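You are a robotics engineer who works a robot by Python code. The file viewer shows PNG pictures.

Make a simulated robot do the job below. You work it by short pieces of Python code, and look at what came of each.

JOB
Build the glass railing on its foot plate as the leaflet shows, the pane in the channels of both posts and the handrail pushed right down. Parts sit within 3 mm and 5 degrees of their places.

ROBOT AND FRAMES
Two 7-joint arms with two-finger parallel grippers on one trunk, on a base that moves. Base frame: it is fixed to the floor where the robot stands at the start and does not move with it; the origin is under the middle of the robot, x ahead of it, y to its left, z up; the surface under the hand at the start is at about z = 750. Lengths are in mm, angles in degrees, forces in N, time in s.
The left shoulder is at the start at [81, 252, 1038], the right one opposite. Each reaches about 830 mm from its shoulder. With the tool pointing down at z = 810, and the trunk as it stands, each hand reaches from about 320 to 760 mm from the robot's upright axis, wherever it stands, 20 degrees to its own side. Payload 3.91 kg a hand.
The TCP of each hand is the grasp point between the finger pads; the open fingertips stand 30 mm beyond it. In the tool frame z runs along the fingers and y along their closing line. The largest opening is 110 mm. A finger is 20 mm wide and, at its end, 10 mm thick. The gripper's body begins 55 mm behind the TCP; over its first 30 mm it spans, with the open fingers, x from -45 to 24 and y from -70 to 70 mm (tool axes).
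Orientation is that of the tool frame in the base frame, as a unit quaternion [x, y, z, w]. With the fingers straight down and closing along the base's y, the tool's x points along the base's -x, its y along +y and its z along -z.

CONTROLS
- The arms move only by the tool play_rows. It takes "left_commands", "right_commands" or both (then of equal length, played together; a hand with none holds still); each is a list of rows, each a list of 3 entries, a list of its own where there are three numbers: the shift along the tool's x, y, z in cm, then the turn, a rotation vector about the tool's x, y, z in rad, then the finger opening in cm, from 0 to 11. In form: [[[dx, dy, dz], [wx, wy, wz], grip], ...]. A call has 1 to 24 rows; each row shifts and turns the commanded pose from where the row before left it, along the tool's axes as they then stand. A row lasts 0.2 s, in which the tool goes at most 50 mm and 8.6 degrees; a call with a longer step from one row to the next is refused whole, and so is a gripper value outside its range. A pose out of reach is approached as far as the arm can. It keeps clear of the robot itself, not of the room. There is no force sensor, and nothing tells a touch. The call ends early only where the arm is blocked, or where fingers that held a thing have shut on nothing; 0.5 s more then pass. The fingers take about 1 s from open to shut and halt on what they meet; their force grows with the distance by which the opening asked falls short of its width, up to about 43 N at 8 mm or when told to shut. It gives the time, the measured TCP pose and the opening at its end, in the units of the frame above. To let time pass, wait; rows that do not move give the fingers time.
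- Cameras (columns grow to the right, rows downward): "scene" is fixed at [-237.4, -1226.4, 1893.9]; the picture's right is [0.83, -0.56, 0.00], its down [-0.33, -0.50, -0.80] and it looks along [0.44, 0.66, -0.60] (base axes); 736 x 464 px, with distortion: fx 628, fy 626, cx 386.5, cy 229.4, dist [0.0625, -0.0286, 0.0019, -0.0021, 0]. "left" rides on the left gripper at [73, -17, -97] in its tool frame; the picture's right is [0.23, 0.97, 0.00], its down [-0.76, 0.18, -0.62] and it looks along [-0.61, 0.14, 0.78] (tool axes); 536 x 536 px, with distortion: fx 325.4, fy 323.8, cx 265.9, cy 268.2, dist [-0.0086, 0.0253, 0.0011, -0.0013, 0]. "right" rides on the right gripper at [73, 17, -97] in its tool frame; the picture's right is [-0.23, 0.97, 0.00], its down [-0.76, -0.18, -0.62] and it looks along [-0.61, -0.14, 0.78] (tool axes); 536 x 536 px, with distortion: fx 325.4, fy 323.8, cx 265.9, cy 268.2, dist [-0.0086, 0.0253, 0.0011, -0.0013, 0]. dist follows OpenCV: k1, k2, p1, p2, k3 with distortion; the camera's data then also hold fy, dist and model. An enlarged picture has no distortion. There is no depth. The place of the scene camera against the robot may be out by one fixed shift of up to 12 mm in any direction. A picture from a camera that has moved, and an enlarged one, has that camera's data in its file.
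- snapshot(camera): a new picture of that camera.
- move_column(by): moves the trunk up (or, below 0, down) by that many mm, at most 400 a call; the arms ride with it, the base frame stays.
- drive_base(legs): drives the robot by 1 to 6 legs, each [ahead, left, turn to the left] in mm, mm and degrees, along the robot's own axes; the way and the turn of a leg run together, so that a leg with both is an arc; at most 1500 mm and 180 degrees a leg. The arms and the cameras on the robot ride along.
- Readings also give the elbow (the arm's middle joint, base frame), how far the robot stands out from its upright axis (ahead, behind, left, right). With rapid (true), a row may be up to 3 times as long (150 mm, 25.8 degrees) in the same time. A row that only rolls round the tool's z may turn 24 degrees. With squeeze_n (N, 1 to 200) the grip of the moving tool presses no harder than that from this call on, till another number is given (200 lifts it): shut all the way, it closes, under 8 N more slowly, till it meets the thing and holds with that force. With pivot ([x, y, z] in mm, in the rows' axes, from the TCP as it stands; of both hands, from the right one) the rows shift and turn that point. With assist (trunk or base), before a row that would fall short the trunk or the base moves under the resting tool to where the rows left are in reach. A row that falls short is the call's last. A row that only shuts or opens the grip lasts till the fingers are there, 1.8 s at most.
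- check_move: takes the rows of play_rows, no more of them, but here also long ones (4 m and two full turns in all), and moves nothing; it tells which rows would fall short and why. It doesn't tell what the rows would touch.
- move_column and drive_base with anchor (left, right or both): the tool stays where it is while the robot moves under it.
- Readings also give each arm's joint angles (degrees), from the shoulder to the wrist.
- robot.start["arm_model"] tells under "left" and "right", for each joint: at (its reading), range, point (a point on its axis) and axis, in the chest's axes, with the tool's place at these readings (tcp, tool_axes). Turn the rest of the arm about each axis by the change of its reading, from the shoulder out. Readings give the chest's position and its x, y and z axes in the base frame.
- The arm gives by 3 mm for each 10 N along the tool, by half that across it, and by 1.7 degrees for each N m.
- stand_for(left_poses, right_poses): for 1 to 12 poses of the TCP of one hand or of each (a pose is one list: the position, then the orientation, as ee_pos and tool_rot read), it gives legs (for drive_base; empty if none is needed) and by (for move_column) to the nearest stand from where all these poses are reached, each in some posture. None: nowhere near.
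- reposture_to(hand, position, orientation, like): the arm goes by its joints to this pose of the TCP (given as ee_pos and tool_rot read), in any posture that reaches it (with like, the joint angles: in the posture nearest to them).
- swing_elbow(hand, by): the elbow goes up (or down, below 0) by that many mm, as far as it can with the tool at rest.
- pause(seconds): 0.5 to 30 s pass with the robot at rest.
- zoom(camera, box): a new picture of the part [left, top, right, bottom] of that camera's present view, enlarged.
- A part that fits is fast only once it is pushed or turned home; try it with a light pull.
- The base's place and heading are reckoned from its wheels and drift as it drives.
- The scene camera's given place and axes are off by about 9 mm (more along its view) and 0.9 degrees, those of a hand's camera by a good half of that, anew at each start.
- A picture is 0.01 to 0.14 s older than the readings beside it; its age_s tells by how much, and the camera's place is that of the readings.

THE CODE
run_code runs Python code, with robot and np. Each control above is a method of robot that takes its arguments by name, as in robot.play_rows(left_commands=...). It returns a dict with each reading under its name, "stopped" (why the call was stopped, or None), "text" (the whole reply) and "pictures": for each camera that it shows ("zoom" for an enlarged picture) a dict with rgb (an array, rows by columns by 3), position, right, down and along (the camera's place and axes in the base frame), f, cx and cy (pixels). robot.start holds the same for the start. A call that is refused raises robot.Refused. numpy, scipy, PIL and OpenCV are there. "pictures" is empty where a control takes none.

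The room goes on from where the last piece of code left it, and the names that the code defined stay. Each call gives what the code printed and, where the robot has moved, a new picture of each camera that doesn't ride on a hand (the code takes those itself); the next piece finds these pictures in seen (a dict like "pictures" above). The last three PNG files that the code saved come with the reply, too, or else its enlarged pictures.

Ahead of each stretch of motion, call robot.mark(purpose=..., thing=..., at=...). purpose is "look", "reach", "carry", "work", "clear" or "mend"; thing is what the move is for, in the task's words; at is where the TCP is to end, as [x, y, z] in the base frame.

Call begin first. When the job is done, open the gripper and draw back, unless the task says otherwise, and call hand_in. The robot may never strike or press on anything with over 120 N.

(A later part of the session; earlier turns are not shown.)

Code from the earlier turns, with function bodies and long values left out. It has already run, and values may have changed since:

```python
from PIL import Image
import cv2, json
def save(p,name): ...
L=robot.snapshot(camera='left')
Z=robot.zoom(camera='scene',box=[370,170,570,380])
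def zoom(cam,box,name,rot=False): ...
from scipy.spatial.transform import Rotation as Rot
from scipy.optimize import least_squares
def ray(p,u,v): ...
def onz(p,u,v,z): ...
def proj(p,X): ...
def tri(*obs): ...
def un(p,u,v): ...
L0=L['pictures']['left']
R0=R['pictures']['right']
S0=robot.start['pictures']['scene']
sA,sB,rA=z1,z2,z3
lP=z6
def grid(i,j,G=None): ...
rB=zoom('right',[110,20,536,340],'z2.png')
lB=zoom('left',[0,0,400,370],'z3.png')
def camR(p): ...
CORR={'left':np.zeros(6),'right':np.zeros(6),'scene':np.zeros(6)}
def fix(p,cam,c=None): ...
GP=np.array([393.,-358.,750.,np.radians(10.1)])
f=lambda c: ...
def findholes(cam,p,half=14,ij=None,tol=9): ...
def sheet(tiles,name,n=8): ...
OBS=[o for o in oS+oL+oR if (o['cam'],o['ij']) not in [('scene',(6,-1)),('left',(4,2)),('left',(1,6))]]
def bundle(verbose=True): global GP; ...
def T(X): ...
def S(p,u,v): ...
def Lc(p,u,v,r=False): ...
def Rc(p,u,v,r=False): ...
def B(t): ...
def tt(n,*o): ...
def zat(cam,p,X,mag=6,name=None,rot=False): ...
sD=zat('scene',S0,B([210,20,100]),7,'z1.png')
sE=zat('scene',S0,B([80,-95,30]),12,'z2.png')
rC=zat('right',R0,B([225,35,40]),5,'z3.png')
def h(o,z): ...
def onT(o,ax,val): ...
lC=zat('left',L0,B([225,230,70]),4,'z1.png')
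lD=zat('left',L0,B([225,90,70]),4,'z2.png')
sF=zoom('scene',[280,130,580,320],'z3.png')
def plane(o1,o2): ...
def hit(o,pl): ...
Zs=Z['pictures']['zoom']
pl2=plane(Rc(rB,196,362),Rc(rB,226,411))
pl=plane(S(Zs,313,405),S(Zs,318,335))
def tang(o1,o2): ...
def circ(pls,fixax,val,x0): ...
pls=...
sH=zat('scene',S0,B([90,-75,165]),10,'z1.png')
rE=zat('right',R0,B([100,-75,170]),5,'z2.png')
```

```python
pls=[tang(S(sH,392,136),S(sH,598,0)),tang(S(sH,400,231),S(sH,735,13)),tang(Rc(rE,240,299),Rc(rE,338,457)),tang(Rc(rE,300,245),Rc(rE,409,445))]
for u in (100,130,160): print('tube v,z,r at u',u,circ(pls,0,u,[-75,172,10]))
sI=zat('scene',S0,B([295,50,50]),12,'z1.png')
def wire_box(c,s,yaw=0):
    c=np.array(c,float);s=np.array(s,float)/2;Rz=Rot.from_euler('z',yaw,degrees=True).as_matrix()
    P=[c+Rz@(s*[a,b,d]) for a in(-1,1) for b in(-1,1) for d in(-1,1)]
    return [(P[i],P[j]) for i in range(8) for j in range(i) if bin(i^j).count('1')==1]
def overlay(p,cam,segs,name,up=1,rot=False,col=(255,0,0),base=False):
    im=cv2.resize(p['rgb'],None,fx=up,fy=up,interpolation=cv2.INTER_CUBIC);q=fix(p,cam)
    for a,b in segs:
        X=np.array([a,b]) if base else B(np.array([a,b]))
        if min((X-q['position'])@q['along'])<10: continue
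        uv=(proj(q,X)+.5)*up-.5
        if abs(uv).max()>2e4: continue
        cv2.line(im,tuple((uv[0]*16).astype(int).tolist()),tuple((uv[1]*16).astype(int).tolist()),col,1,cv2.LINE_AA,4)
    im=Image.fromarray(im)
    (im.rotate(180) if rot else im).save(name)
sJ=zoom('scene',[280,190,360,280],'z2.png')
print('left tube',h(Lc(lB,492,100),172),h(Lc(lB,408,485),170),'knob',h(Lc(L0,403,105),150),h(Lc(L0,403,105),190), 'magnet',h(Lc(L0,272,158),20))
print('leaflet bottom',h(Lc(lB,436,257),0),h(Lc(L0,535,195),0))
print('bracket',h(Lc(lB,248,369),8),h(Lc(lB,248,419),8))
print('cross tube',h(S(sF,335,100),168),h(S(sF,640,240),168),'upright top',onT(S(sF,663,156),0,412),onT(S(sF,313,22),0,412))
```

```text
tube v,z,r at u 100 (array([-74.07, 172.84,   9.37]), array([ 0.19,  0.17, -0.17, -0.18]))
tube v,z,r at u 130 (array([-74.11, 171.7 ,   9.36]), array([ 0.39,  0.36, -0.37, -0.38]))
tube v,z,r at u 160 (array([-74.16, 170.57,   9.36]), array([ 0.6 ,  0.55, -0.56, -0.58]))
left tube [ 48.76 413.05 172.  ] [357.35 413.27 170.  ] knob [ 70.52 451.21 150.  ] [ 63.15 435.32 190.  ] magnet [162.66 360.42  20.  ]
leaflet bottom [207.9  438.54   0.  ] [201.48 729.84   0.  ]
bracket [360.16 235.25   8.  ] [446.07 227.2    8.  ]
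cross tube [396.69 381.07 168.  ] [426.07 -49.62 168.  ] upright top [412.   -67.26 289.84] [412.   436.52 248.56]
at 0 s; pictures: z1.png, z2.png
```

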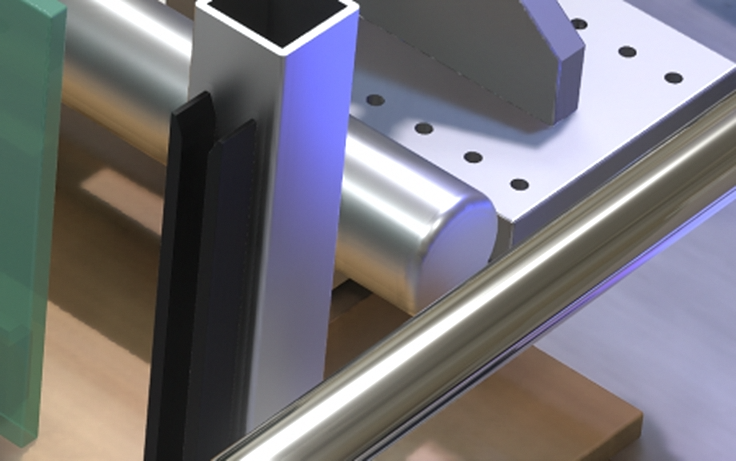

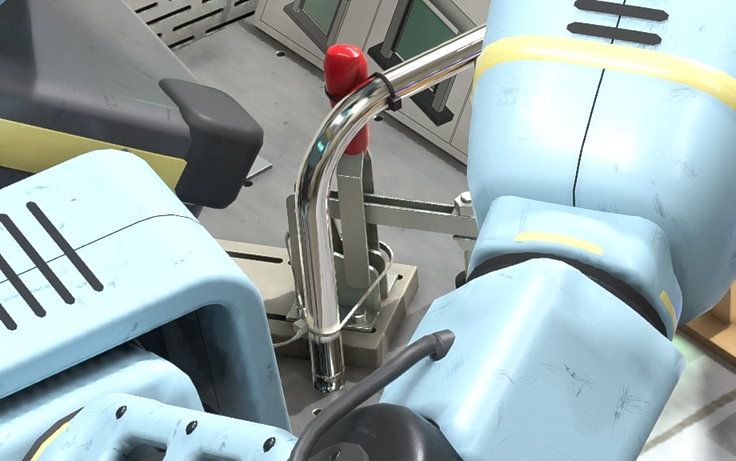

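```python
pls=[tang(Lc(lC,280,386),Lc(lC,420,391)),tang(Lc(lC,100,473),Lc(lC,400,477)),tang(S(sI,352,115),S(sI,478,192)),tang(S(sI,338,268),S(sI,410,311)),tang(S(sI,65,103),S(sI,165,165)),tang(Rc(rC,335,393),Rc(rC,484,350))]
c,e=circ(pls,1,150,[290,60,16]);print('handrail u,z,r',c,e)
print('end',onT(S(sI,459,257),0,c[0]), onT(Lc(lD,84,420),2,c[1]))
print('collar R',onT(Rc(rC,367,361),0,c[0]-12.5),onT(Rc(rC,438,341),0,c[0]-12.5),'block',h(Rc(rC,332,323),8),h(Rc(rC,436,292),8))
print('collar L',onT(Lc(lC,368,372),0,c[0]-12.5),'block',h(Lc(lC,363,328),8))
print('channel L: bottom',onT(Lc(lP,208,482,1),0,198),onT(Lc(lP,263,484,1),0,198),'top',onT(Lc(lP,254,232,1),0,198),onT(Lc(lP,324,236,1),0,198),'root',onT(Lc(lP,254,190,1),0,208.4),onT(Lc(lP,322,193,1),0,208.4), 'inner',onT(Lc(lP,269,250,1),0,198),onT(Lc(lP,303,252,1),0,198))
print('channel R root',onT(S(sI,208,91),0,208.5),onT(S(sI,255,120),0,208.5),'tip',onT(S(sI,173,110),2,146),onT(S(sI,220,141),2,146))
segs=wire_box([81.3,3.5,6],[70,260,12])+wire_box([81.3,98.5,33],[20,20,42])+wire_box([81.6,-91.5,33],[20,20,42])+wire_box([221,24.3,89],[25,25,162])+wire_box([221,305,89],[25,25,162])+wire_box([221.8,165,71],[5,162,126])+wire_box([c[0],165,c[1]],[2*c[2],250,2*c[2]])
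overlay(Zs,'scene',segs,'z1.png',2)
overlay(lB,'left',segs,'z2.png',2)
```

```text
handrail u,z,r [309.96  42.41  16.65] [ 0.14  0.32 -0.32  0.41 -0.08 -0.47]
end [309.96  35.02  42.7 ] [304.57  16.15  42.41]
collar R [297.46  58.89  20.77] [297.46  83.76  21.24] block [286.81  51.89   8.  ] [287.04  88.86   8.  ]
collar L [297.46 244.19  18.27] block [284.79 241.59   8.  ]
channel L: bottom [198.   311.94  29.39] [198.   297.61  29.95] top [198.   312.23 149.41] [198.   298.05 149.16] root [208.4  311.96 149.34] [208.4  297.95 149.4 ] inner [198.   308.48 142.95] [198.   301.49 142.81]
channel R root [208.5   30.55 149.62] [208.5   17.47 149.42] tip [201.9   34.21 146.  ] [201.26  20.54 146.  ]
at 0 s; pictures: z1.png, z2.png
```

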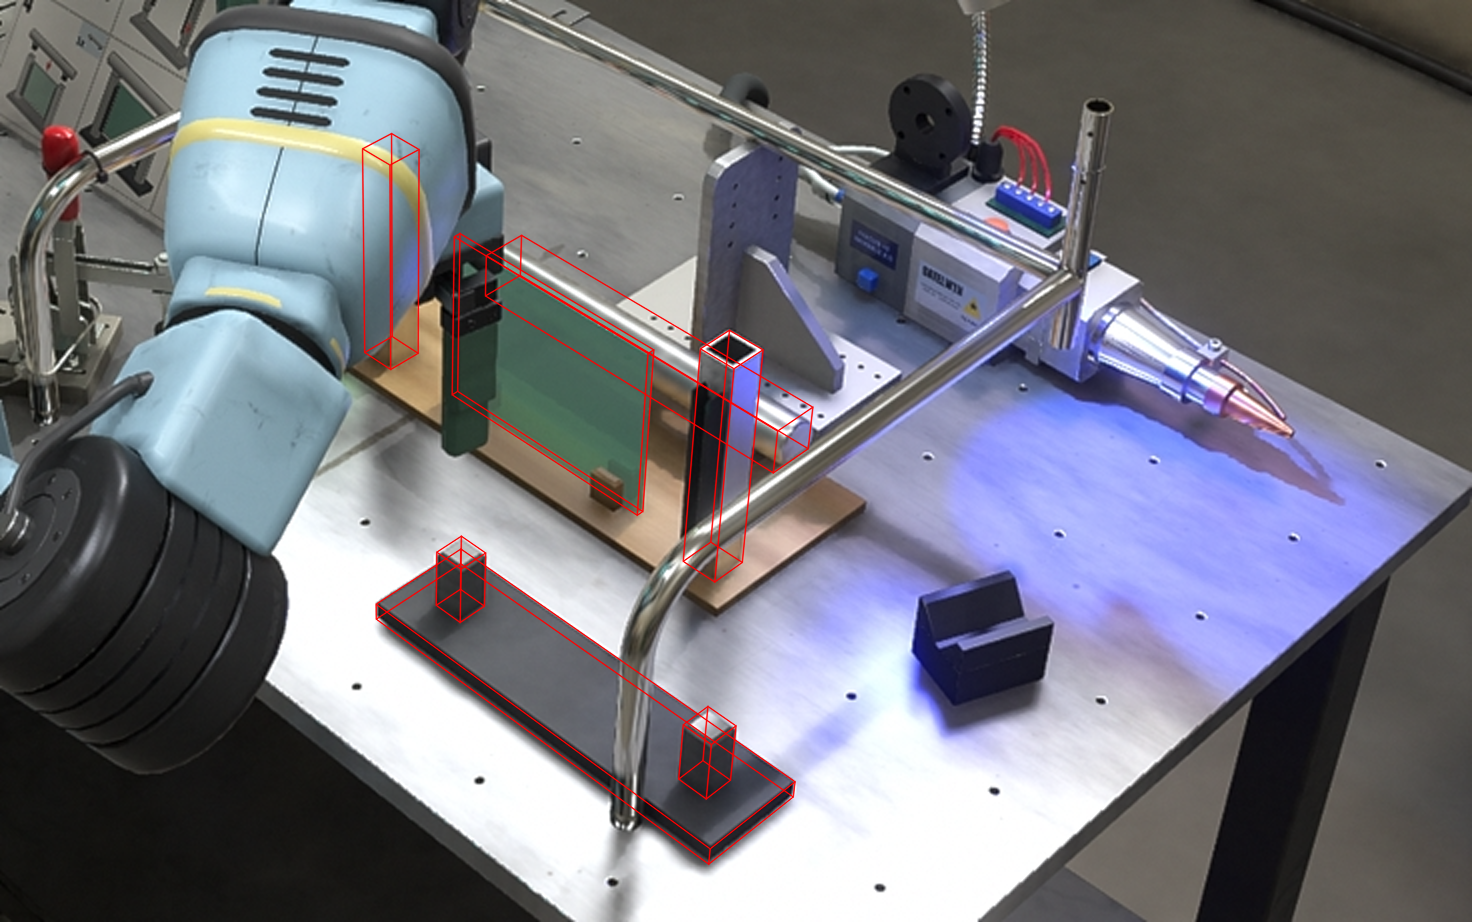

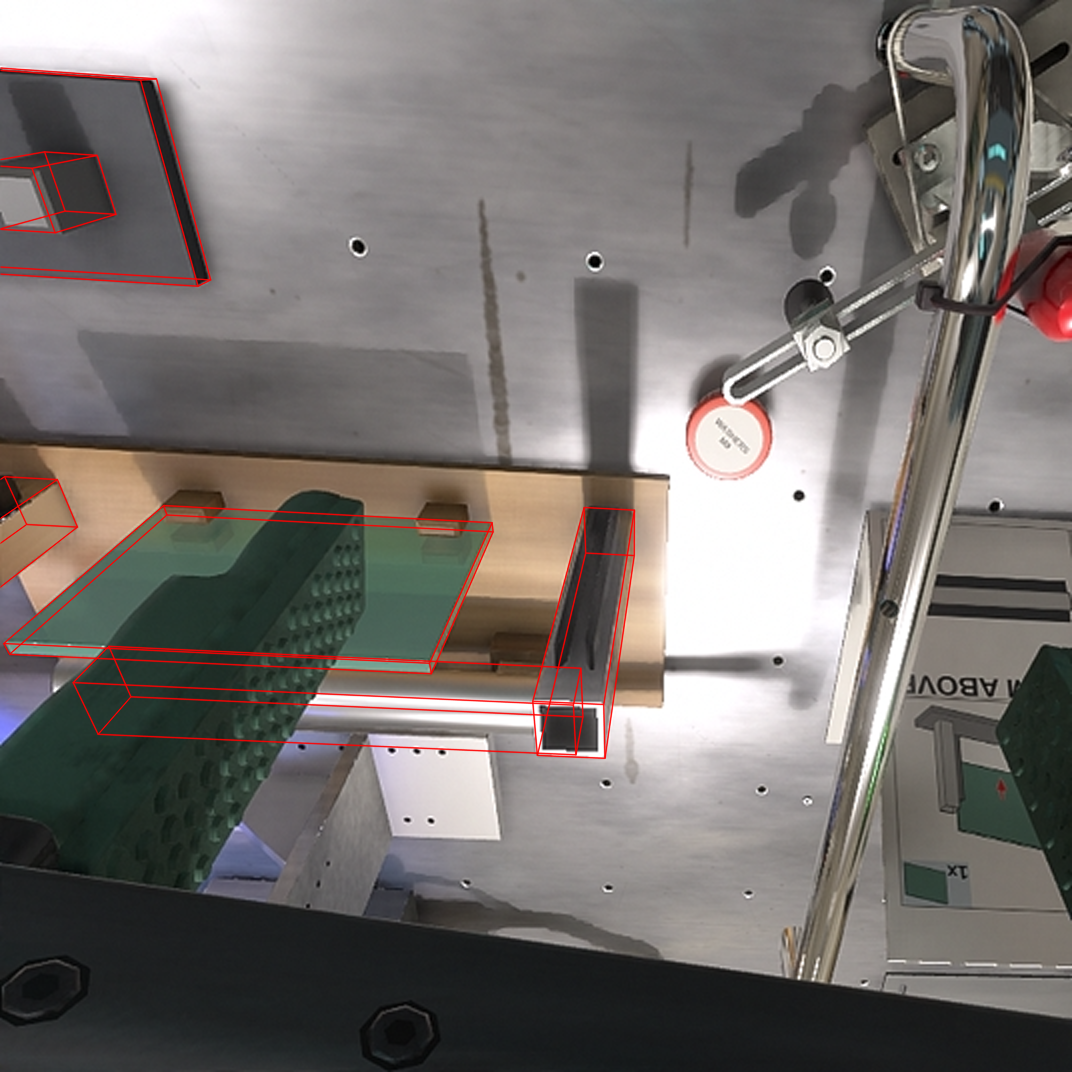

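```python
def zb(cam,u,v,hw): return robot.zoom(camera=cam,box=[u-hw,v-hw,u+hw,v+hw])['pictures']['zoom']
fl1=zb('left',120,215,45);fl2=zb('left',400,270,45);fr1=zb('right',130,255,45);fr2=zb('right',425,195,45)
Image.fromarray(np.hstack([fl1['rgb'],fl2['rgb']])).save('z1.png')
Image.fromarray(np.hstack([fr1['rgb'],fr2['rgb']])).save('z2.png')
print({k:v for k,v in L.items() if k!='pictures'})
for cam,p in (('left',fl1),('right',fr1)):
    Rt=Rot.from_quat(robot.start[cam+'_tool_rot']).as_matrix();P=np.array(robot.start[cam+'_ee_pos'])
    print(cam,Rt.T@(p['position']-P),Rt.T@(fix(p,cam)['position']-P));print(np.round(Rt.T@camR(p),4).tolist())
```

```text
{'stopped': None, 'text': 'taken', 'taken': ''}
left [ 74.6 -18.  -99.3] [ 77.92 -16.81 -99.46]
[[0.228, -0.7613, -0.607], [0.9737, 0.1779, 0.1426], [-0.0006, -0.6235, 0.7818]]
right [ 71.1   18.2  -97.96] [ 67.86  16.36 -98.02]
[[-0.2267, -0.762, -0.6066], [0.974, -0.1762, -0.1427], [0.0018, -0.6232, 0.7821]]
at 0 s; pictures: z1.png, z2.png
```

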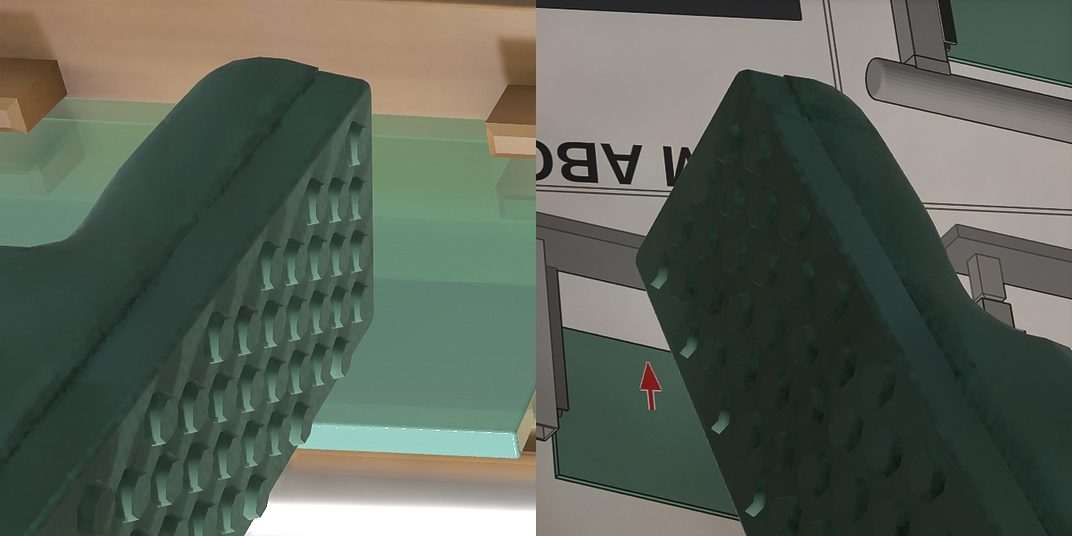

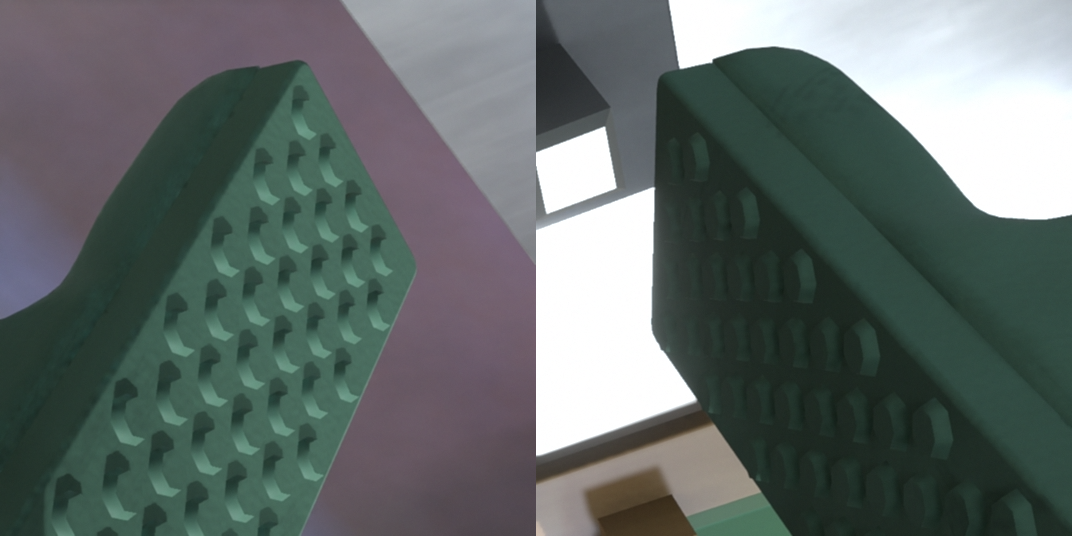

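```python
FT={'left':[(fl1,(371,82),(1,-1)),(fl1,(372,326),(-1,-1)),(fl2,(741-536,68),(1,1)),(fl2,(635-536,258),(-1,1))],
    'right':[(fr1,(304,59),(1,-1)),(fr1,(418,268),(-1,-1)),(fr2,(659-536,74),(1,1)),(fr2,(652-536,331),(-1,1))]}
for cam in FT:
    Rt=Rot.from_quat(robot.start[cam+'_tool_rot']).as_matrix();P=np.array(robot.start[cam+'_ee_pos'])
    def f(x):
        r=[]
        for p,uv,(a,b) in FT[cam]:
            q=fix(p,cam);q['position']=P+Rt@x[:3]
            r.append(proj(q,P+Rt@np.array([a*x[3],b*55,30]))[0]-uv)
        return np.concatenate(r)
    s=least_squares(f,[73,0,-97,10]);print(cam,s.x,s.fun)
for i in range(2):
    p=robot.snapshot(camera='left')['pictures']['left'];print(p['position'])
```

```text
left [ 74.49 -17.18 -93.39   9.65] [-1.38  2.21  1.26 -1.33  0.74 -2.33 -0.52  1.32]
right [ 65.4   15.06 -92.48   9.51] [-0.03  1.43  0.17 -1.   -0.77 -1.13  0.72  0.74]
[ 358.6  -16.  1171.8]
[ 358.6  -16.  1171.8]
at 0 s; pictures: none, as the robot has not moved
```

```python
PRI={}
for cam,p,tgt in (('left',L0,[75.5,-17.4,-95.]),('right',R0,[66.3,15.3,-94.2])):
    Rt=Rot.from_quat(robot.start[cam+'_tool_rot']).as_matrix();P=np.array(robot.start[cam+'_ee_pos'])
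    PRI[cam]=camR(p).T@(P+Rt@np.array(tgt)-p['position'])
def bundle(verbose=True):
    global GP
    def f(x):
        C={'left':x[0:6],'right':x[6:12],'scene':x[12:18]};G=x[18:22];r=[]
        for o in OBS:
            q=fix(o['p'],o['cam'],C[o['cam']]);X=grid(*o['ij'],G)
            d=(X-q['position'])@q['along']
            r.append((proj(q,X)[0]-o['uv'])*d/q['f']/0.3)
        r+= [(x[0:3]-PRI['left'])/1,x[3:6]/.35,(x[6:9]-PRI['right'])/1,x[9:12]/.35,x[12:15]/12,x[15:18]/.8,[(G[2]-750)/2]]
        return np.concatenate(r)
    s=least_squares(f,np.concatenate([CORR['left'],CORR['right'],CORR['scene'],GP]),loss='soft_l1',f_scale=2)
    x=s.x;CORR['left']=x[:6];CORR['right']=x[6:12];CORR['scene']=x[12:18];GP=x[18:22]
    res=s.fun[:2*len(OBS)].reshape(-1,2)*0.3
    if verbose: print(CORR,GP,np.degrees(GP[3]));print('rms',res.std(),'max',abs(res).max())
    return res
bundle()
DOWN=Rot.from_quat([0,1,0,0])
def RY(yaw): return Rot.from_euler('z',np.degrees(GP[3])+yaw,degrees=True)*DOWN   # yaw in table frame
ST=dict(robot.start)
CMD={h_:[np.array(ST[h_+'_ee_pos'],float),Rot.from_quat(ST[h_+'_tool_rot']),11.0] for h_ in('left','right')}
def curve(pts,rad):
    pts=[np.array(p,float) for p in pts];out=[pts[0]]
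    for i in range(1,len(pts)-1):
        a,b,c=pts[i-1],pts[i],pts[i+1];r=rad[i-1] if hasattr(rad,'__len__') else rad
        la,lc=np.linalg.norm(a-b),np.linalg.norm(c-b)
        p0=b+(a-b)/la*min(r,la*(1 if i==1 else .5));p2=b+(c-b)/lc*min(r,lc*(1 if i==len(pts)-2 else .5))
        out+=[(1-t)**2*p0+2*t*(1-t)*b+t*t*p2 for t in np.linspace(0,1,15)]
    out.append(pts[-1]);out=np.array(out);s=np.r_[0,np.cumsum(np.linalg.norm(np.diff(out,axis=0),axis=1))]
    return out,s
def plan(hand,pts,R1=None,grip=None,n=None,v=35,rad=50,rw=(0,1),gw=(0,1),wmax=8.0,start=None):
    P0,R0_,g0=start or CMD[hand];R1=R0_ if R1 is None else R1;grip=g0 if grip is None else grip
    C,s=curve([P0]+list(pts),rad);rv=(R0_.inv()*R1).as_rotvec()
    def ease(t,a=.25):
        t=np.clip(t,0,1);k=1/(1-a)
        return np.where(t<a,k*t*t/(2*a),np.where(t>1-a,1-k*(1-t)**2/(2*a),k*(t-a/2)))
    if n is None: n=int(max(2,np.ceil(s[-1]/v*1.34),np.ceil(np.degrees(np.linalg.norm(rv))/wmax*1.34/(rw[1]-rw[0]))))
    poses=[]
    for t in np.arange(1,n+1)/n:
        d=ease(t)*s[-1];P=np.array([np.interp(d,s,C[:,k]) for k in range(3)])
        poses.append([P,R0_*Rot.from_rotvec(rv*ease((t-rw[0])/(rw[1]-rw[0]))),grip if t>=gw[0] else g0])
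    return poses
def torows(hand,poses):
    P,Rr,_=CMD[hand];rows=[]
    for Q,Rq,g in poses:
        rows.append([(Rr.inv().apply(Q-P)/10).tolist(),(Rr.inv()*Rq).as_rotvec().tolist(),float(g)]);P,Rr=Q,Rq
    return rows
def status(hand):
    P=np.array(ST[hand+'_ee_pos']);Rm=Rot.from_quat(ST[hand+'_tool_rot'])
    print(hand,'t',ST['t'],'T',T(P),'err',T(P)-T(CMD[hand][0]),'rot err',np.degrees((Rm*CMD[hand][1].inv()).as_rotvec()),'gap',ST[hand+'_finger_gap'],'\n  q',ST[hand+'_joint angles'],'elbow',ST[hand+'_elbow'],'chest',ST['chest position'],'stopped',ST['stopped'])
def play(hand,poses,**kw):
    global ST
    for i in range(0,len(poses),24):
        ch=poses[i:i+24];r=robot.play_rows(**{hand+'_commands':torows(hand,ch)},**kw);ST.update(r);CMD[hand]=list(ch[-1])
        if r['stopped']: print('STOPPED',r['text']);break
    status(hand);return r
def check(hand,poses):
    r=robot.check_move(**{hand+'_commands':torows(hand,poses)});print(r['text'])
def PS(u,v,z,yaw,g=6): return [B([u,v,z]),RY(yaw),g]
check('right',[PS(81,45,200,-90),PS(81,45,33,-90),PS(62,88,33,-62),PS(62,88,230,-62),PS(221,24,230,0),PS(221,24,160,0),PS(221,24,230,0),PS(126,-32,230,-62),PS(126,-32,164,-62),PS(222,165,240,-90),PS(222,165,130,-90),PS(82,52,320,-62),PS(82,52,160,-62),PS(305,165,200,-90),PS(305,165,55,-90)])
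check('left',[PS(150,305,280,-90),PS(221,305,240,-180),PS(221,305,160,-180),PS(221,305,230,-180),PS(37,135,230,-62),PS(37,135,164,-62)])
print('bracket upright',onT(S(sA,389,210),2,8),onT(S(sA,401,45),0,361),onT(Lc(lB,184,368),2,8),onT(Lc(lB,137,447),0,361))
```

```text
{'left': array([ 0.78, -3.31,  2.28,  0.1 , -0.1 ,  0.14]), 'right': array([-1.6 ,  2.01,  6.59,  0.14,  0.09,  0.33]), 'scene': array([-1.28,  2.38, 16.56,  0.75, -0.59,  0.05])} [ 395.03 -358.52  749.05    0.17] 9.7524000555886
rms 0.0633330840052899 max 0.15646923615363686
right hand would fall short: row 10, 11, 14, 15 (row 10: joint 2 at its end (1 is at the shoulder); short by 37.0 mm and 4.0 degrees; another posture of the arm reaches the last pose; with assist the robot looks for a place from which the rows are in reach)
left hand would fall short: row 5, 6 (row 5: the arm would meet the robot's body; short by 107.0 mm and 50.0 degrees; no clear posture reaches the last pose from here; it does with the base -71.0 mm ahead and -71.0 to the left; it does with the tool turned by [-24.0, -18.0, 0.0] degrees about the base axes; with assist the robot looks for a place from which the rows are in reach)
bracket upright [365.19 166.67   8.  ] [361.   164.2  149.88] [362.92 158.54   8.  ] [361.   151.37 133.7 ]
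at 0 s; pictures: scene
```

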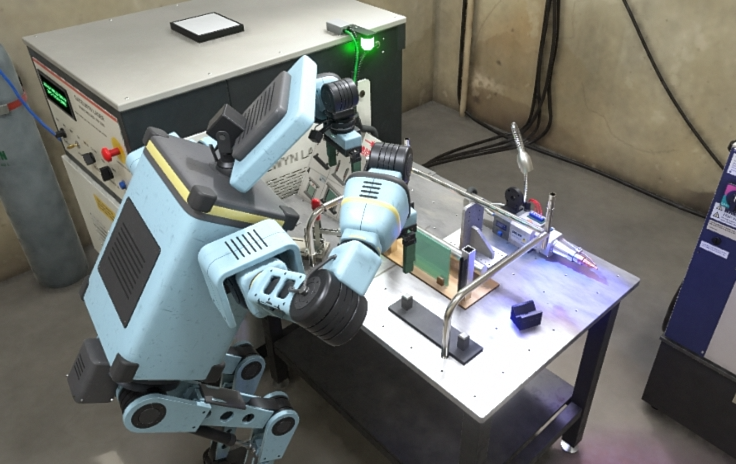

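```python
AM=robot.start['arm_model']
def fk(hand,q,chest=None):
    m=AM[hand];Rr=np.eye(3);t=np.zeros(3);pts=[]
    for i in range(7):
        a=np.array(m['axis'][i]);a=a/np.linalg.norm(a);p=np.array(m['point'][i])
        pts.append(Rr@p+t)
        Ri=Rot.from_rotvec(a*np.radians(q[i]-m['at'][i])).as_matrix()
        t=t+Rr@(p-Ri@p);Rr=Rr@Ri
    Cp=np.array(ST['chest position'])+(0 if chest is None else np.array(chest));Cr=np.array(ST['chest axes']).T
    return Cp+Cr@(Rr@np.array(m['tcp'])+t),Cr@Rr@np.array(m['tool_axes']).T,[Cp+Cr@p for p in pts]
for hd in('left','right'):
    P,Rm,pts=fk(hd,ST[hd+'_joint angles']);print(P,Rm.round(2).tolist(),pts[1],pts[3],pts[5])
def iks(hand,P,Rq,n=40,chest=None,seed=0):
    rg=np.array(AM[hand]['range']);rng=np.random.default_rng(seed);out=[]
    def f(q):
        p,r,_=fk(hand,q,chest);return np.r_[p-P,200*(Rot.from_matrix(r)*Rq.inv()).as_rotvec()]
    for k in range(n):
        s=least_squares(f,rng.uniform(rg[:,0],rg[:,1]),bounds=(rg[:,0],rg[:,1]),max_nfev=60)
        if s.cost<1: out.append((s.x,fk(hand,s.x,chest)[2][3],min((s.x-rg[:,0]).min(),(rg[:,1]-s.x).min())))
    return sorted(out,key=lambda o:o[1][2])
for name,ps in dict(plate=PS(81,45,33,-90),pane=PS(222,165,240,-90),rail=PS(305,165,55,-90),ins=PS(82,52,320,-62)).items():
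    print(name)
    o=iks('right',ps[0],ps[1],30)
    for q,e,m in o[::max(1,len(o)//8)]: print('  ',q.round(0),e.round(0),round(m))
```

```text
[ 431.49    2.46 1072.18] [[-1.0, 0.0, -0.0], [0.0, 1.0, 0.0], [0.0, 0.0, -1.0]] [  80.45  252.4  1037.01] [ 402.15  276.91 1124.25] [ 431.51    2.44 1262.28]
[ 325.39 -377.26 1107.61] [[-1.0, 0.0, 0.0], [0.0, 1.0, -0.0], [-0.0, -0.0, -1.0]] [  80.45 -251.6  1037.01] [  92.86 -548.85 1189.03] [ 325.26 -377.16 1297.63]
plate
   [  70.   46.  -32.  115. -118.  114.  -55.] [ 244. -481.  858.] 1
   [  71.   47.  -34.  115.   64. -113.  125.] [ 245. -485.  864.] 2
   [  73.   49.  -37.  115. -114.  111.  -54.] [ 246. -492.  875.] 4
   [  84.   56.  -52.  115. -108.  102.  -50.] [ 251. -514.  920.] 13
   [  97.   60.  -69.  115. -103.   93.  -48.] [ 256. -525.  960.] 22
   [ 103.   61.  -76.  115. -101.   90.  -47.] [ 258. -528.  977.] 25
   [ 103.   61.  -77.  115. -101.   90.  -47.] [ 259. -528.  978.] 25
   [112.  61. -88. 115.  82. -85. 134.] [ 262. -530. 1001.] 29
   [115.  61. -91. 115.  83. -84. 134.] [ 264. -530. 1008.] 29
   [-26. 130.  38. 115. -82.  58. -46.] [ 288. -495. 1133.] 17
   [-25. 130.  37. 115. -82.  57. -46.] [ 288. -494. 1135.] 17
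   [-21. 135.  30. 115. 102. -52. 133.] [ 295. -477. 1158.] 12
   [-19. 137.  27. 115. -76.  48. -48.] [ 298. -467. 1171.] 10
   [-15. 146.  18. 115. -67.  39. -53.] [ 309. -431. 1202.] 1
pane
   [124.  24. -65.  79. -95. 115. -46.] [ 395. -364. 1051.] 0
   [126.  25. -68.  79. -92. 113. -46.] [ 392. -369. 1062.] 2
   [126.  25. -68.  78. -92. 113. -46.] [ 393. -368. 1062.] 2
   [132.  27. -78.  79. -85. 107. -46.] [ 386. -376. 1088.] 8
   [133.  27. -79.  79. -85. 106. -47.] [ 386. -376. 1091.] 9
   [140.  27. -92.  79. -76.  99. -48.] [ 377. -379. 1125.] 16
   [ 146.   27. -101.   79.  110.  -93.  131.] [ 369. -376. 1151.] 22
   [ 154.   25. -113.   79.  118.  -86.  128.] [ 358. -367. 1183.] 16
rail
   [ 94. -18.  13.  54. 159. 112. -99.] [ 373. -158.  905.] 3
   [  97.    3.  -31.   54. -150.  110.  -76.] [ 390. -252.  911.] 5
   [  96.  -23.   26.   53.  145.  109. -105.] [ 370. -134.  918.] 0
   [ 100.    7.  -41.   54. -138.  107.  -71.] [ 394. -272.  923.] 8
   [ 114.   15.  -77.   54. -104.   93.  -62.] [ 406. -308.  987.] 22
   [123.  15. -99.  54. -85.  83. -62.] [ 409. -309. 1030.] 32
   [ 125.   15. -102.   54.  -83.   81.  -62.] [ 410. -308. 1036.] 34
   [ 128.   14. -109.   54.  104.  -78.  118.] [ 410. -305. 1051.] 37
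ins
   [144.  53. -77. 103. -70. 115. -73.] [ 286. -501. 1120.] 0
   [ 144.   53.  -77.  103.  110. -115.  107.] [ 286. -501. 1120.] 0
   [144.  53. -78. 103. -70. 115. -73.] [ 286. -502. 1121.] 0
   [149.  54. -84. 103. -68. 112. -74.] [ 277. -503. 1135.] 3
   [156.  54. -93. 103. -66. 108. -76.] [ 267. -503. 1153.] 7
   [ 15. 144.  29. 103. 139. -80.  83.] [ 194. -435. 1292.] 3
at 0 s; pictures: none, as the robot has not moved
```

```python
def ik1(hand,P,Rq,q0,ez=None,chest=None):
    rg=np.array(AM[hand]['range']);q0=np.clip(q0,rg[:,0]+.1,rg[:,1]-.1)
    def f(q):
        p,r,pts=fk(hand,q,chest);return np.r_[p-P,200*(Rot.from_matrix(r)*Rq.inv()).as_rotvec(),0.01*(q-q0),0 if ez is None else .2*(pts[3][2]-ez)]
    s=least_squares(f,q0,bounds=(rg[:,0],rg[:,1]));return s.x,np.linalg.norm(s.fun[:6])
ps=PS(81,40,270,-90)
q1,e=ik1('right',ps[0],ps[1],np.array([140,60,-90,112,-70,100,-50.]),ez=1130);print(q1,e)
q0=np.array(ST['right_joint angles'])
for t in np.linspace(0,1,9):
    P,Rm,pts=fk('right',q0+(q1-q0)*t);print(T(P).round(0),Rm[:,2].round(2),pts[3].round(0))
```

```text
[152.    58.07 -95.65 107.46 -69.96 102.97 -48.81] 0.00022724961963330938
[-72.  -7. 359.] [ 0. -0. -1.] [  93. -549. 1189.]
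[-77. -41. 339.] [ 0.03  0.12 -0.99] [  73. -567. 1146.]
[-71. -59. 313.] [ 0.05  0.24 -0.97] [  73. -579. 1102.]
[-52. -60. 286.] [ 0.05  0.33 -0.94] [  93. -584. 1065.]
[-23. -46. 266.] [ 0.02  0.38 -0.92] [ 126. -582. 1041.]
[  9. -21. 255.] [-0.01  0.37 -0.93] [ 168. -574. 1036.]
[ 38.   7. 253.] [-0.04  0.31 -0.95] [ 208. -560. 1050.]
[ 63.  30. 258.] [-0.04  0.18 -0.98] [ 241. -541. 1083.]
[ 81.  40. 270.] [-0. -0. -1.] [ 259. -518. 1130.]
at 0 s; pictures: none, as the robot has not moved
```

```python
robot.mark(purpose='reach',thing='foot plate',at=B([81,45,34]).tolist())
r=robot.reposture_to(hand='right',position=ps[0].tolist(),orientation=ps[1].as_quat().tolist(),like=q1.tolist());ST.update(r)
CMD['right']=[ps[0],ps[1],11.0];print(r['text']);status('right');status('left')
def look(cam,name=None,add=True,tol=6):
    p=robot.snapshot(camera=cam)['pictures'][cam]
    if name: save(p,name)
    o,t=findholes(cam,p,tol=tol);p['holes']=o
    print(cam,'holes',[(x['ij'],(T(onz(fix(x['p'],cam),*x['uv'],GP[2]))[:2]-100*np.array(x['ij'])).round(1).tolist()) for x in o])
    return p
R1=look('right','r.png');L1=look('left')
```

```text
t: 4.8
left_ee_pos: [433.2, 1.9, 1072.6]
left_tool_rot: [0.0, 1.0, 0.0, 0.0]
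left_finger_gap: 109.9
left_joint angles: [136.9, 8.9, -65.6, 92.4, 105.6, -115.1, 89.8]
left_elbow: [400.7, 277.6, 1124.0]
right_ee_pos: [467.7, -305.2, 1018.3]
right_tool_rot: [0.643, 0.766, -0.002, 0.001]
right_finger_gap: 109.9
right_joint angles: [147.4, 58.1, -89.7, 107.5, -71.5, 105.5, -47.9]
right_elbow: [262.5, -521.1, 1118.7]
trunk travel left (down, up): [-299.0, 215.0]
robot x, y, heading: [1.7, -0.9, 0.2]
stands out: [539.0, 316.0, 344.0, 586.0]
chest position: [63.9, 0.4, 1047.6]
chest axes: [[0.832, 0.0, -0.5548], [0.0, 1.0, 0.0], [0.5548, 0.0, 0.832]]
right t 4.8 T [ 80.65  40.24 269.25] err [-0.35  0.24 -0.75] rot err [-0.25  0.06  0.23] gap 109.9 
  q [147.4, 58.1, -89.7, 107.5, -71.5, 105.5, -47.9] elbow [262.5, -521.1, 1118.7] chest [63.9, 0.4, 1047.6] stopped None
left t 4.8 T [ 98.67 348.75 323.55] err [-0.02 -0.1   0.1 ] rot err [0. 0. 0.] gap 109.9 
  q [136.9, 8.9, -65.6, 92.4, 105.6, -115.1, 89.8] elbow [400.7, 277.6, 1124.0] chest [63.9, 0.4, 1047.6] stopped None
right holes [((0, -1), [-0.0, 2.5]), ((0, 0), [-0.1, 2.3]), ((0, 1), [-0.1, 1.9]), ((1, -2), [-0.4, 2.9]), ((2, -2), [-0.7, 3.0]), ((2, -1), [-0.7, 2.7]), ((3, -1), [-1.0, 2.7])]
left holes [((1, 2), [0.0, 0.0]), ((1, 3), [0.0, -0.1]), ((1, 6), [-0.0, 0.7]), ((2, 4), [0.2, -0.2]), ((2, 6), [0.0, -0.1]), ((2, 7), [-0.0, -0.0]), ((3, 4), [-0.0, 0.0]), ((4, 3), [-0.1, 0.0]), ((4, 4), [-0.1, -0.0]), ((5, 2), [0.1, 0.0]), ((5, 3), [-0.1, 0.0]), ((5, 4), [-0.0, -0.1]), ((6, 5), [0.1, -0.0])]
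at 5 s; pictures: scene, r.png
```

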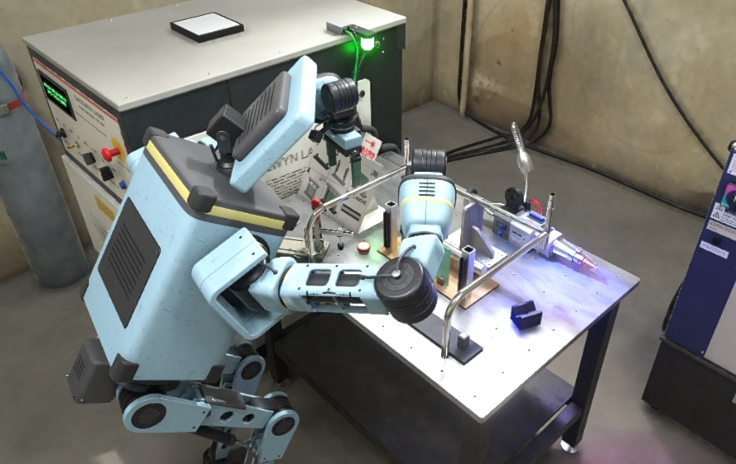

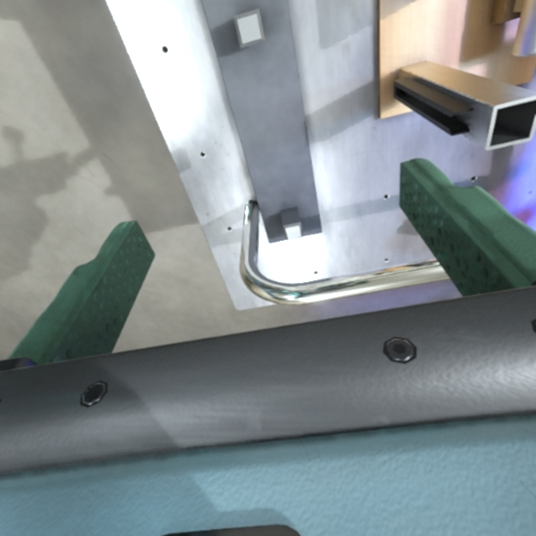

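```python
Rt=Rot.from_quat(ST['right_tool_rot']).as_matrix();print(Rt.T@(R1['position']-ST['right_ee_pos']),np.round(Rt.T@camR(R1),4).tolist())
VIEWS=[[o for o in OBS if o['cam']==c] for c in('scene','left','right')]+[R1['holes']]
def nudge(q,d):
    q=dict(q);q['position']=q['position']+d[:3];M=Rot.from_rotvec(np.radians(d[3:])).as_matrix()
    for k in('right','down','along'): q[k]=M@q[k]
    return q
def hres(os,c,G,d):
    q=nudge(fix(os[0]['p'],os[0]['cam'],c),d);X=np.array([grid(*o['ij'],G) for o in os])-q['position']
    C=X@np.stack([q['right'],q['down'],q['along']],1)
    m=np.array([[(o['uv'][0]-o['p']['cx'])/o['p']['f'],(o['uv'][1]-o['p']['cy'])/o['p']['f']] for o in os])
    return (C[:,:2]-m*C[:,2:]).ravel()
def bundle():
    global GP
    def f(x):
        C={'left':x[0:6],'right':x[6:12],'scene':x[12:18]};G=x[18:22];D=x[22:].reshape(-1,6);r=[]
        for os,d in zip(VIEWS,D): r.append(hres(os,C[os[0]['cam']],G,d)/.12)
        r+= [(D/[.5,.5,.5,.1,.1,.1]).ravel(),(x[0:3]-PRI['left'])/1,x[3:6]/.35,(x[6:9]-PRI['right'])/1,x[9:12]/.35,x[12:15]/12,x[15:18]/.8,[(G[2]-750)/1.5]]
        return np.concatenate(r)
    s=least_squares(f,np.concatenate([CORR['left'],CORR['right'],CORR['scene'],GP,np.zeros(6*len(VIEWS))]),loss='soft_l1',f_scale=2)
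    x=s.x;CORR['left']=x[:6];CORR['right']=x[6:12];CORR['scene']=x[12:18];GP=x[18:22]
    n=sum(len(v) for v in VIEWS)*2
    print(CORR,GP,np.degrees(GP[3]),'rms',s.fun[:n].std()*.12);print(x[22:].reshape(-1,6))
bundle()
def local(p,cam):
    os=p['holes'];s=least_squares(lambda d:np.r_[hres(os,CORR[cam],GP,d)/.12,d/[1,1,1,.15,.15,.15]],np.zeros(6),loss='soft_l1',f_scale=2)
    print('local',s.x,'rms',round(s.fun[:-6].std()*.12,2));p['d']=s.x;return s.x
local(R1,'right')
rF=zoom('right',[400,0,536,160],'z1.png')
sK=zoom('scene',[295,125,395,225],'z2.png')
```

```text
[ 73.3   17.77 -98.23] [[-0.2279, -0.7632, -0.6047], [0.9737, -0.1789, -0.1411], [-0.0005, -0.6209, 0.7839]]
{'left': array([ 1.42, -3.34,  2.44,  0.09, -0.03,  0.05]), 'right': array([-1.1 ,  2.6 ,  6.59,  0.13,  0.18,  0.26]), 'scene': array([ 0.63,  2.  , 17.33,  0.75, -0.67, -0.02])} [ 395.48 -357.69  748.95    0.17] 9.860442017827715 rms 0.060717385456795725
[[ 0.01  0.01 -0.02  0.01 -0.    0.01]
 [-0.12  0.13  0.08 -0.    0.01 -0.  ]
 [ 0.02  0.05 -0.36 -0.    0.03  0.  ]
 [ 0.09 -0.19  0.43 -0.02 -0.03 -0.01]]
local [ 0.2  -0.36  0.57  0.01 -0.02 -0.01] rms 0.04
at 5 s; pictures: z1.png, z2.png
```

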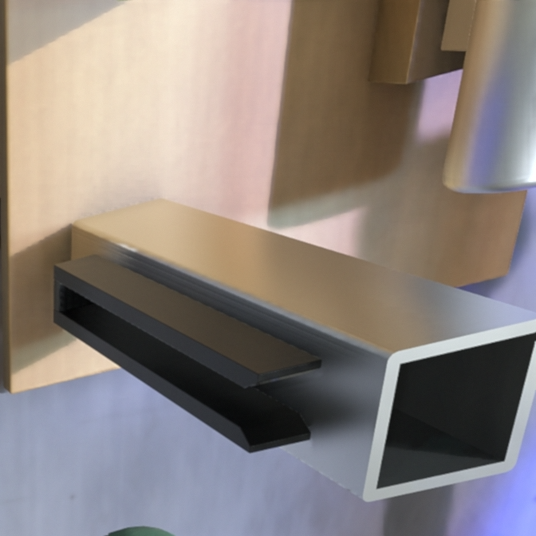

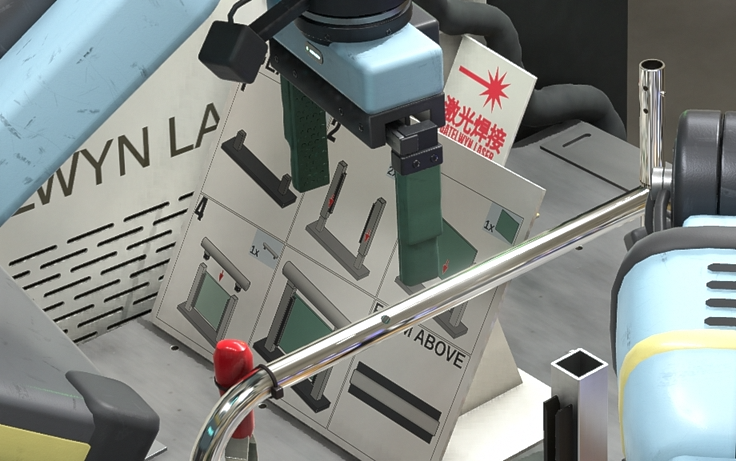

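```python
CIT={'left':np.array([75.5,-17.4,-95.]),'right':np.array([66.3,15.3,-94.2])}
def nomR(s):
    M=np.array([[0.2277*s,-0.762,-0.606],[0.9737,0.178*s,0.142*s],[0,-0.6225,0.7826]]);U,_,Vt=np.linalg.svd(M);return U@Vt
RN={'left':nomR(1),'right':nomR(-1)}
def V(z,cam,base):   # a zoom with the view's own correction
    return nudge(fix(z,cam),base.get('d',np.zeros(6)))
def vtcp(p,cam,show=True):
    q=V(p,cam,p);Rt=camR(q)@(RN[cam]@Rot.from_rotvec(np.radians(CORR[cam][3:])).as_matrix()).T
    P=q['position']-Rt@CIT[cam]
    if show: print('vision TCP',T(P),'minus cmd',T(P)-T(CMD[cam][0]),'rot',np.degrees((Rot.from_matrix(Rt)*CMD[cam][1].inv()).as_rotvec()))
    return P,Rt
vtcp(R1,'right')
q=V(rF,'right',R1)
pls=[tang(Lc(lC,280,386),Lc(lC,420,391)),tang(Lc(lC,100,473),Lc(lC,400,477)),tang(S(sI,352,115),S(sI,478,192)),tang(S(sI,338,268),S(sI,410,311)),tang(S(sI,65,103),S(sI,165,165)),tang(Rc(rC,335,393),Rc(rC,484,350)),tang((q,474,0),(q,444,175))]
c,e=circ(pls,1,100,[300,50,16]);print('handrail u,z,r',c,e)
print('end',onT(S(sI,459,257),0,c[0]), onT((q,443,189),2,c[1]+8),onT((q,500,192),2,c[1]+16.5))
tt('collar corner',(q,441,50),Rc(rC,367,361));tt('block bottom',(q,370,81),Rc(rC,332,323));tt('block top',(q,407,84),Rc(rC,340,352))
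tt('post R top nl',(q,388,352),S(sD,345,62));tt('post R top nr',(q,361,503),S(sD,396,93));tt('post R top fr',(q,516,469),S(sD,441,64))
tt('post R bottom nl',(q,71,225),Rc(rC,240,177));print(h((q,162,198),8))
tt('channel bottom l',(q,55,266),Rc(rC,233,191));tt('channel bottom r',(q,54,322),Rc(rC,190,204))
rG=zoom('right',[230,190,450,320],'z1.png')
rH=zoom('right',[190,0,330,140],'z2.png')
```

```text
vision TCP [ 80.38  40.42 270.25] minus cmd [-0.1   1.32  0.15] rot [-0.13 -0.    0.21]
handrail u,z,r [304.46  48.72  17.02] [-1.71  1.9  -1.91  0.17  0.34 -0.67  1.88]
end [304.46  30.66  48.12] [279.87  33.5   56.72] [287.8   31.88  65.22]
collar corner base [ 669.9  -251.16  779.54] T [288.6   57.96  30.58] [0.0, 0.0]
block bottom base [ 665.51 -257.92  761.26] T [283.12  52.05  12.31] [0.6, 0.6]
block top base [ 668.22 -258.39  773.73] T [285.71  51.12  24.77] [0.7, 0.7]
post R top nl base [ 596.31 -284.87  916.43] T [210.33  37.35 167.48] [0.5, 0.5]
post R top nr base [ 599.93 -309.5   917.16] T [209.68  12.46 168.21] [0.1, 0.1]
post R top fr base [ 624.68 -305.04  916.93] T [234.83  12.62 167.98] [0.2, 0.2]
post R bottom nl base [ 594.94 -285.84  759.5 ] T [208.82  36.64  10.54] [0.4, 0.4]
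[233.77  37.36   8.  ]
channel bottom l base [ 585.36 -292.02  779.22] T [198.32  32.19  30.27] [0.0, 0.0]
channel bottom r base [ 587.89 -305.82  778.49] T [198.44  18.16  29.54] [0.0, 0.0]
at 5 s; pictures: z1.png, z2.png
```

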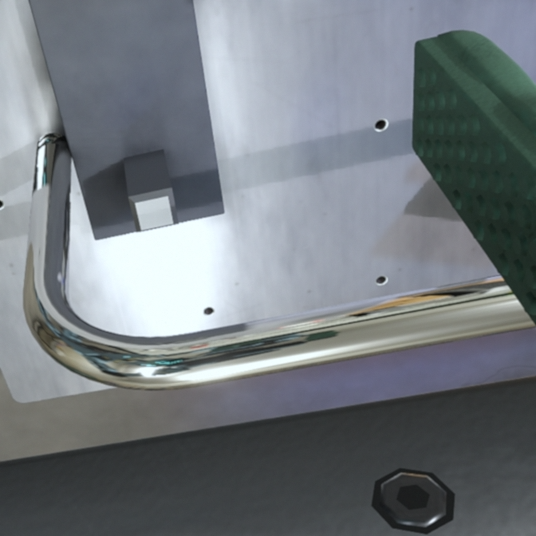

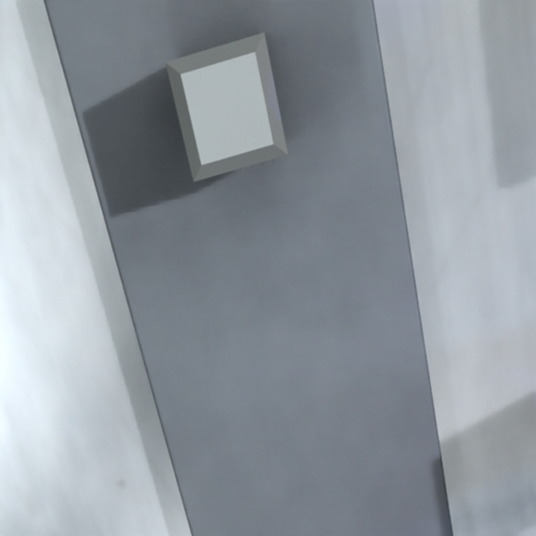

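```python
robot.mark(purpose='reach',thing='foot plate',at=B([81,45,34]).tolist())
p_=plan('right',[B([81,45,34])],RY(-90),grip=9.0,v=35)
play('right',p_)
R2=look('right','r.png');
if len(R2['holes'])>=3: local(R2,'right')
vtcp(R2,'right')
```

```text
right t 7.1 T [82.8  45.89 34.65] err [1.8  0.89 0.65] rot err [-0.09  0.07  0.12] gap 89.8 
  q [124.7, 60.5, -103.1, 114.9, -94.7, 78.9, -45.1] elbow [267.9, -525.8, 1037.3] chest [63.7, 0.4, 1048.6] stopped None
right holes [((0, 1), [-0.2, 1.4])]
vision TCP [80.55 48.02 33.21] minus cmd [-0.45  3.02 -0.79] rot [0.01 0.21 0.05]
at 7 s; pictures: scene, r.png
```

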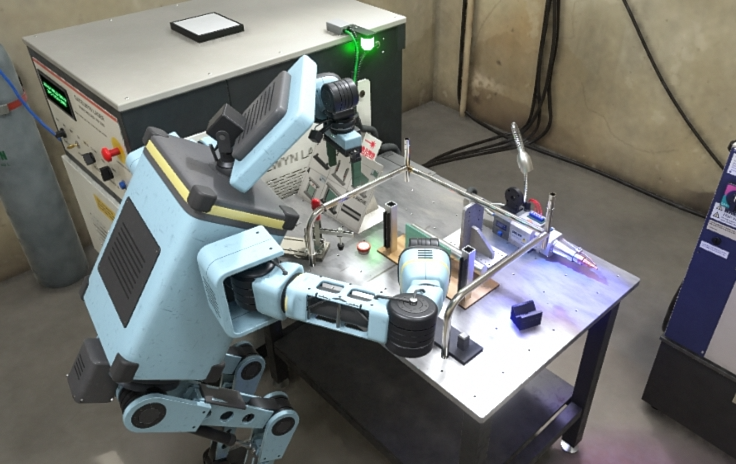

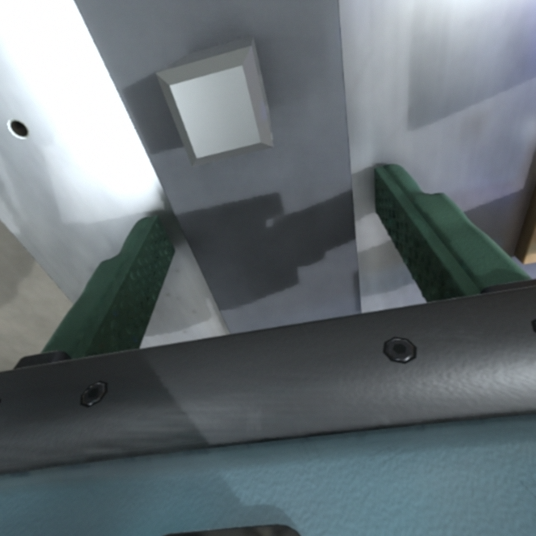

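```python
def grip(hand,g,**kw):
    P,Rr,_=CMD[hand];return play(hand,[[P,Rr,g]],**kw)
a0=zat('scene',S0,B([80,-95,30]),12)
robot.mark(purpose='reach',thing='foot plate',at=B([81,45,34]).tolist())
grip('right',6.0)
a1=zat('scene',S0,B([80,-95,30]),12)
robot.mark(purpose='carry',thing='foot plate',at=B([81,50,34]).tolist())
play('right',plan('right',[B([81,50,34])],n=3))
a2=zat('scene',S0,B([80,-95,30]),12)
Image.fromarray(np.vstack([a0['rgb'],a2['rgb']])).save('z1.png')
R3=look('right','r.png');vtcp(R3,'right')
```

```text
right t 7.9 T [83.19 45.82 34.95] err [2.19 0.82 0.95] rot err [-0.18  0.15  0.12] gap 69.7 
  q [124.7, 60.4, -103.1, 114.8, -94.6, 79.0, -45.1] elbow [267.3, -525.1, 1035.1] chest [63.8, 0.4, 1048.6] stopped None
right t 8.8 T [83.21 45.92 34.95] err [ 2.21 -4.08  0.95] rot err [-0.18  0.15  0.12] gap 69.7 
  q [124.7, 60.3, -103.0, 114.8, -94.6, 79.1, -45.0] elbow [267.3, -525.1, 1035.1] chest [65.4, -1.5, 1048.6] stopped None
right holes [((0, 1), [-0.2, 0.7])]
vision TCP [81.23 47.52 34.19] minus cmd [ 0.23 -2.48  0.19] rot [-0.2   0.2   0.08]
at 9 s; pictures: scene, z1.png, r.png
```

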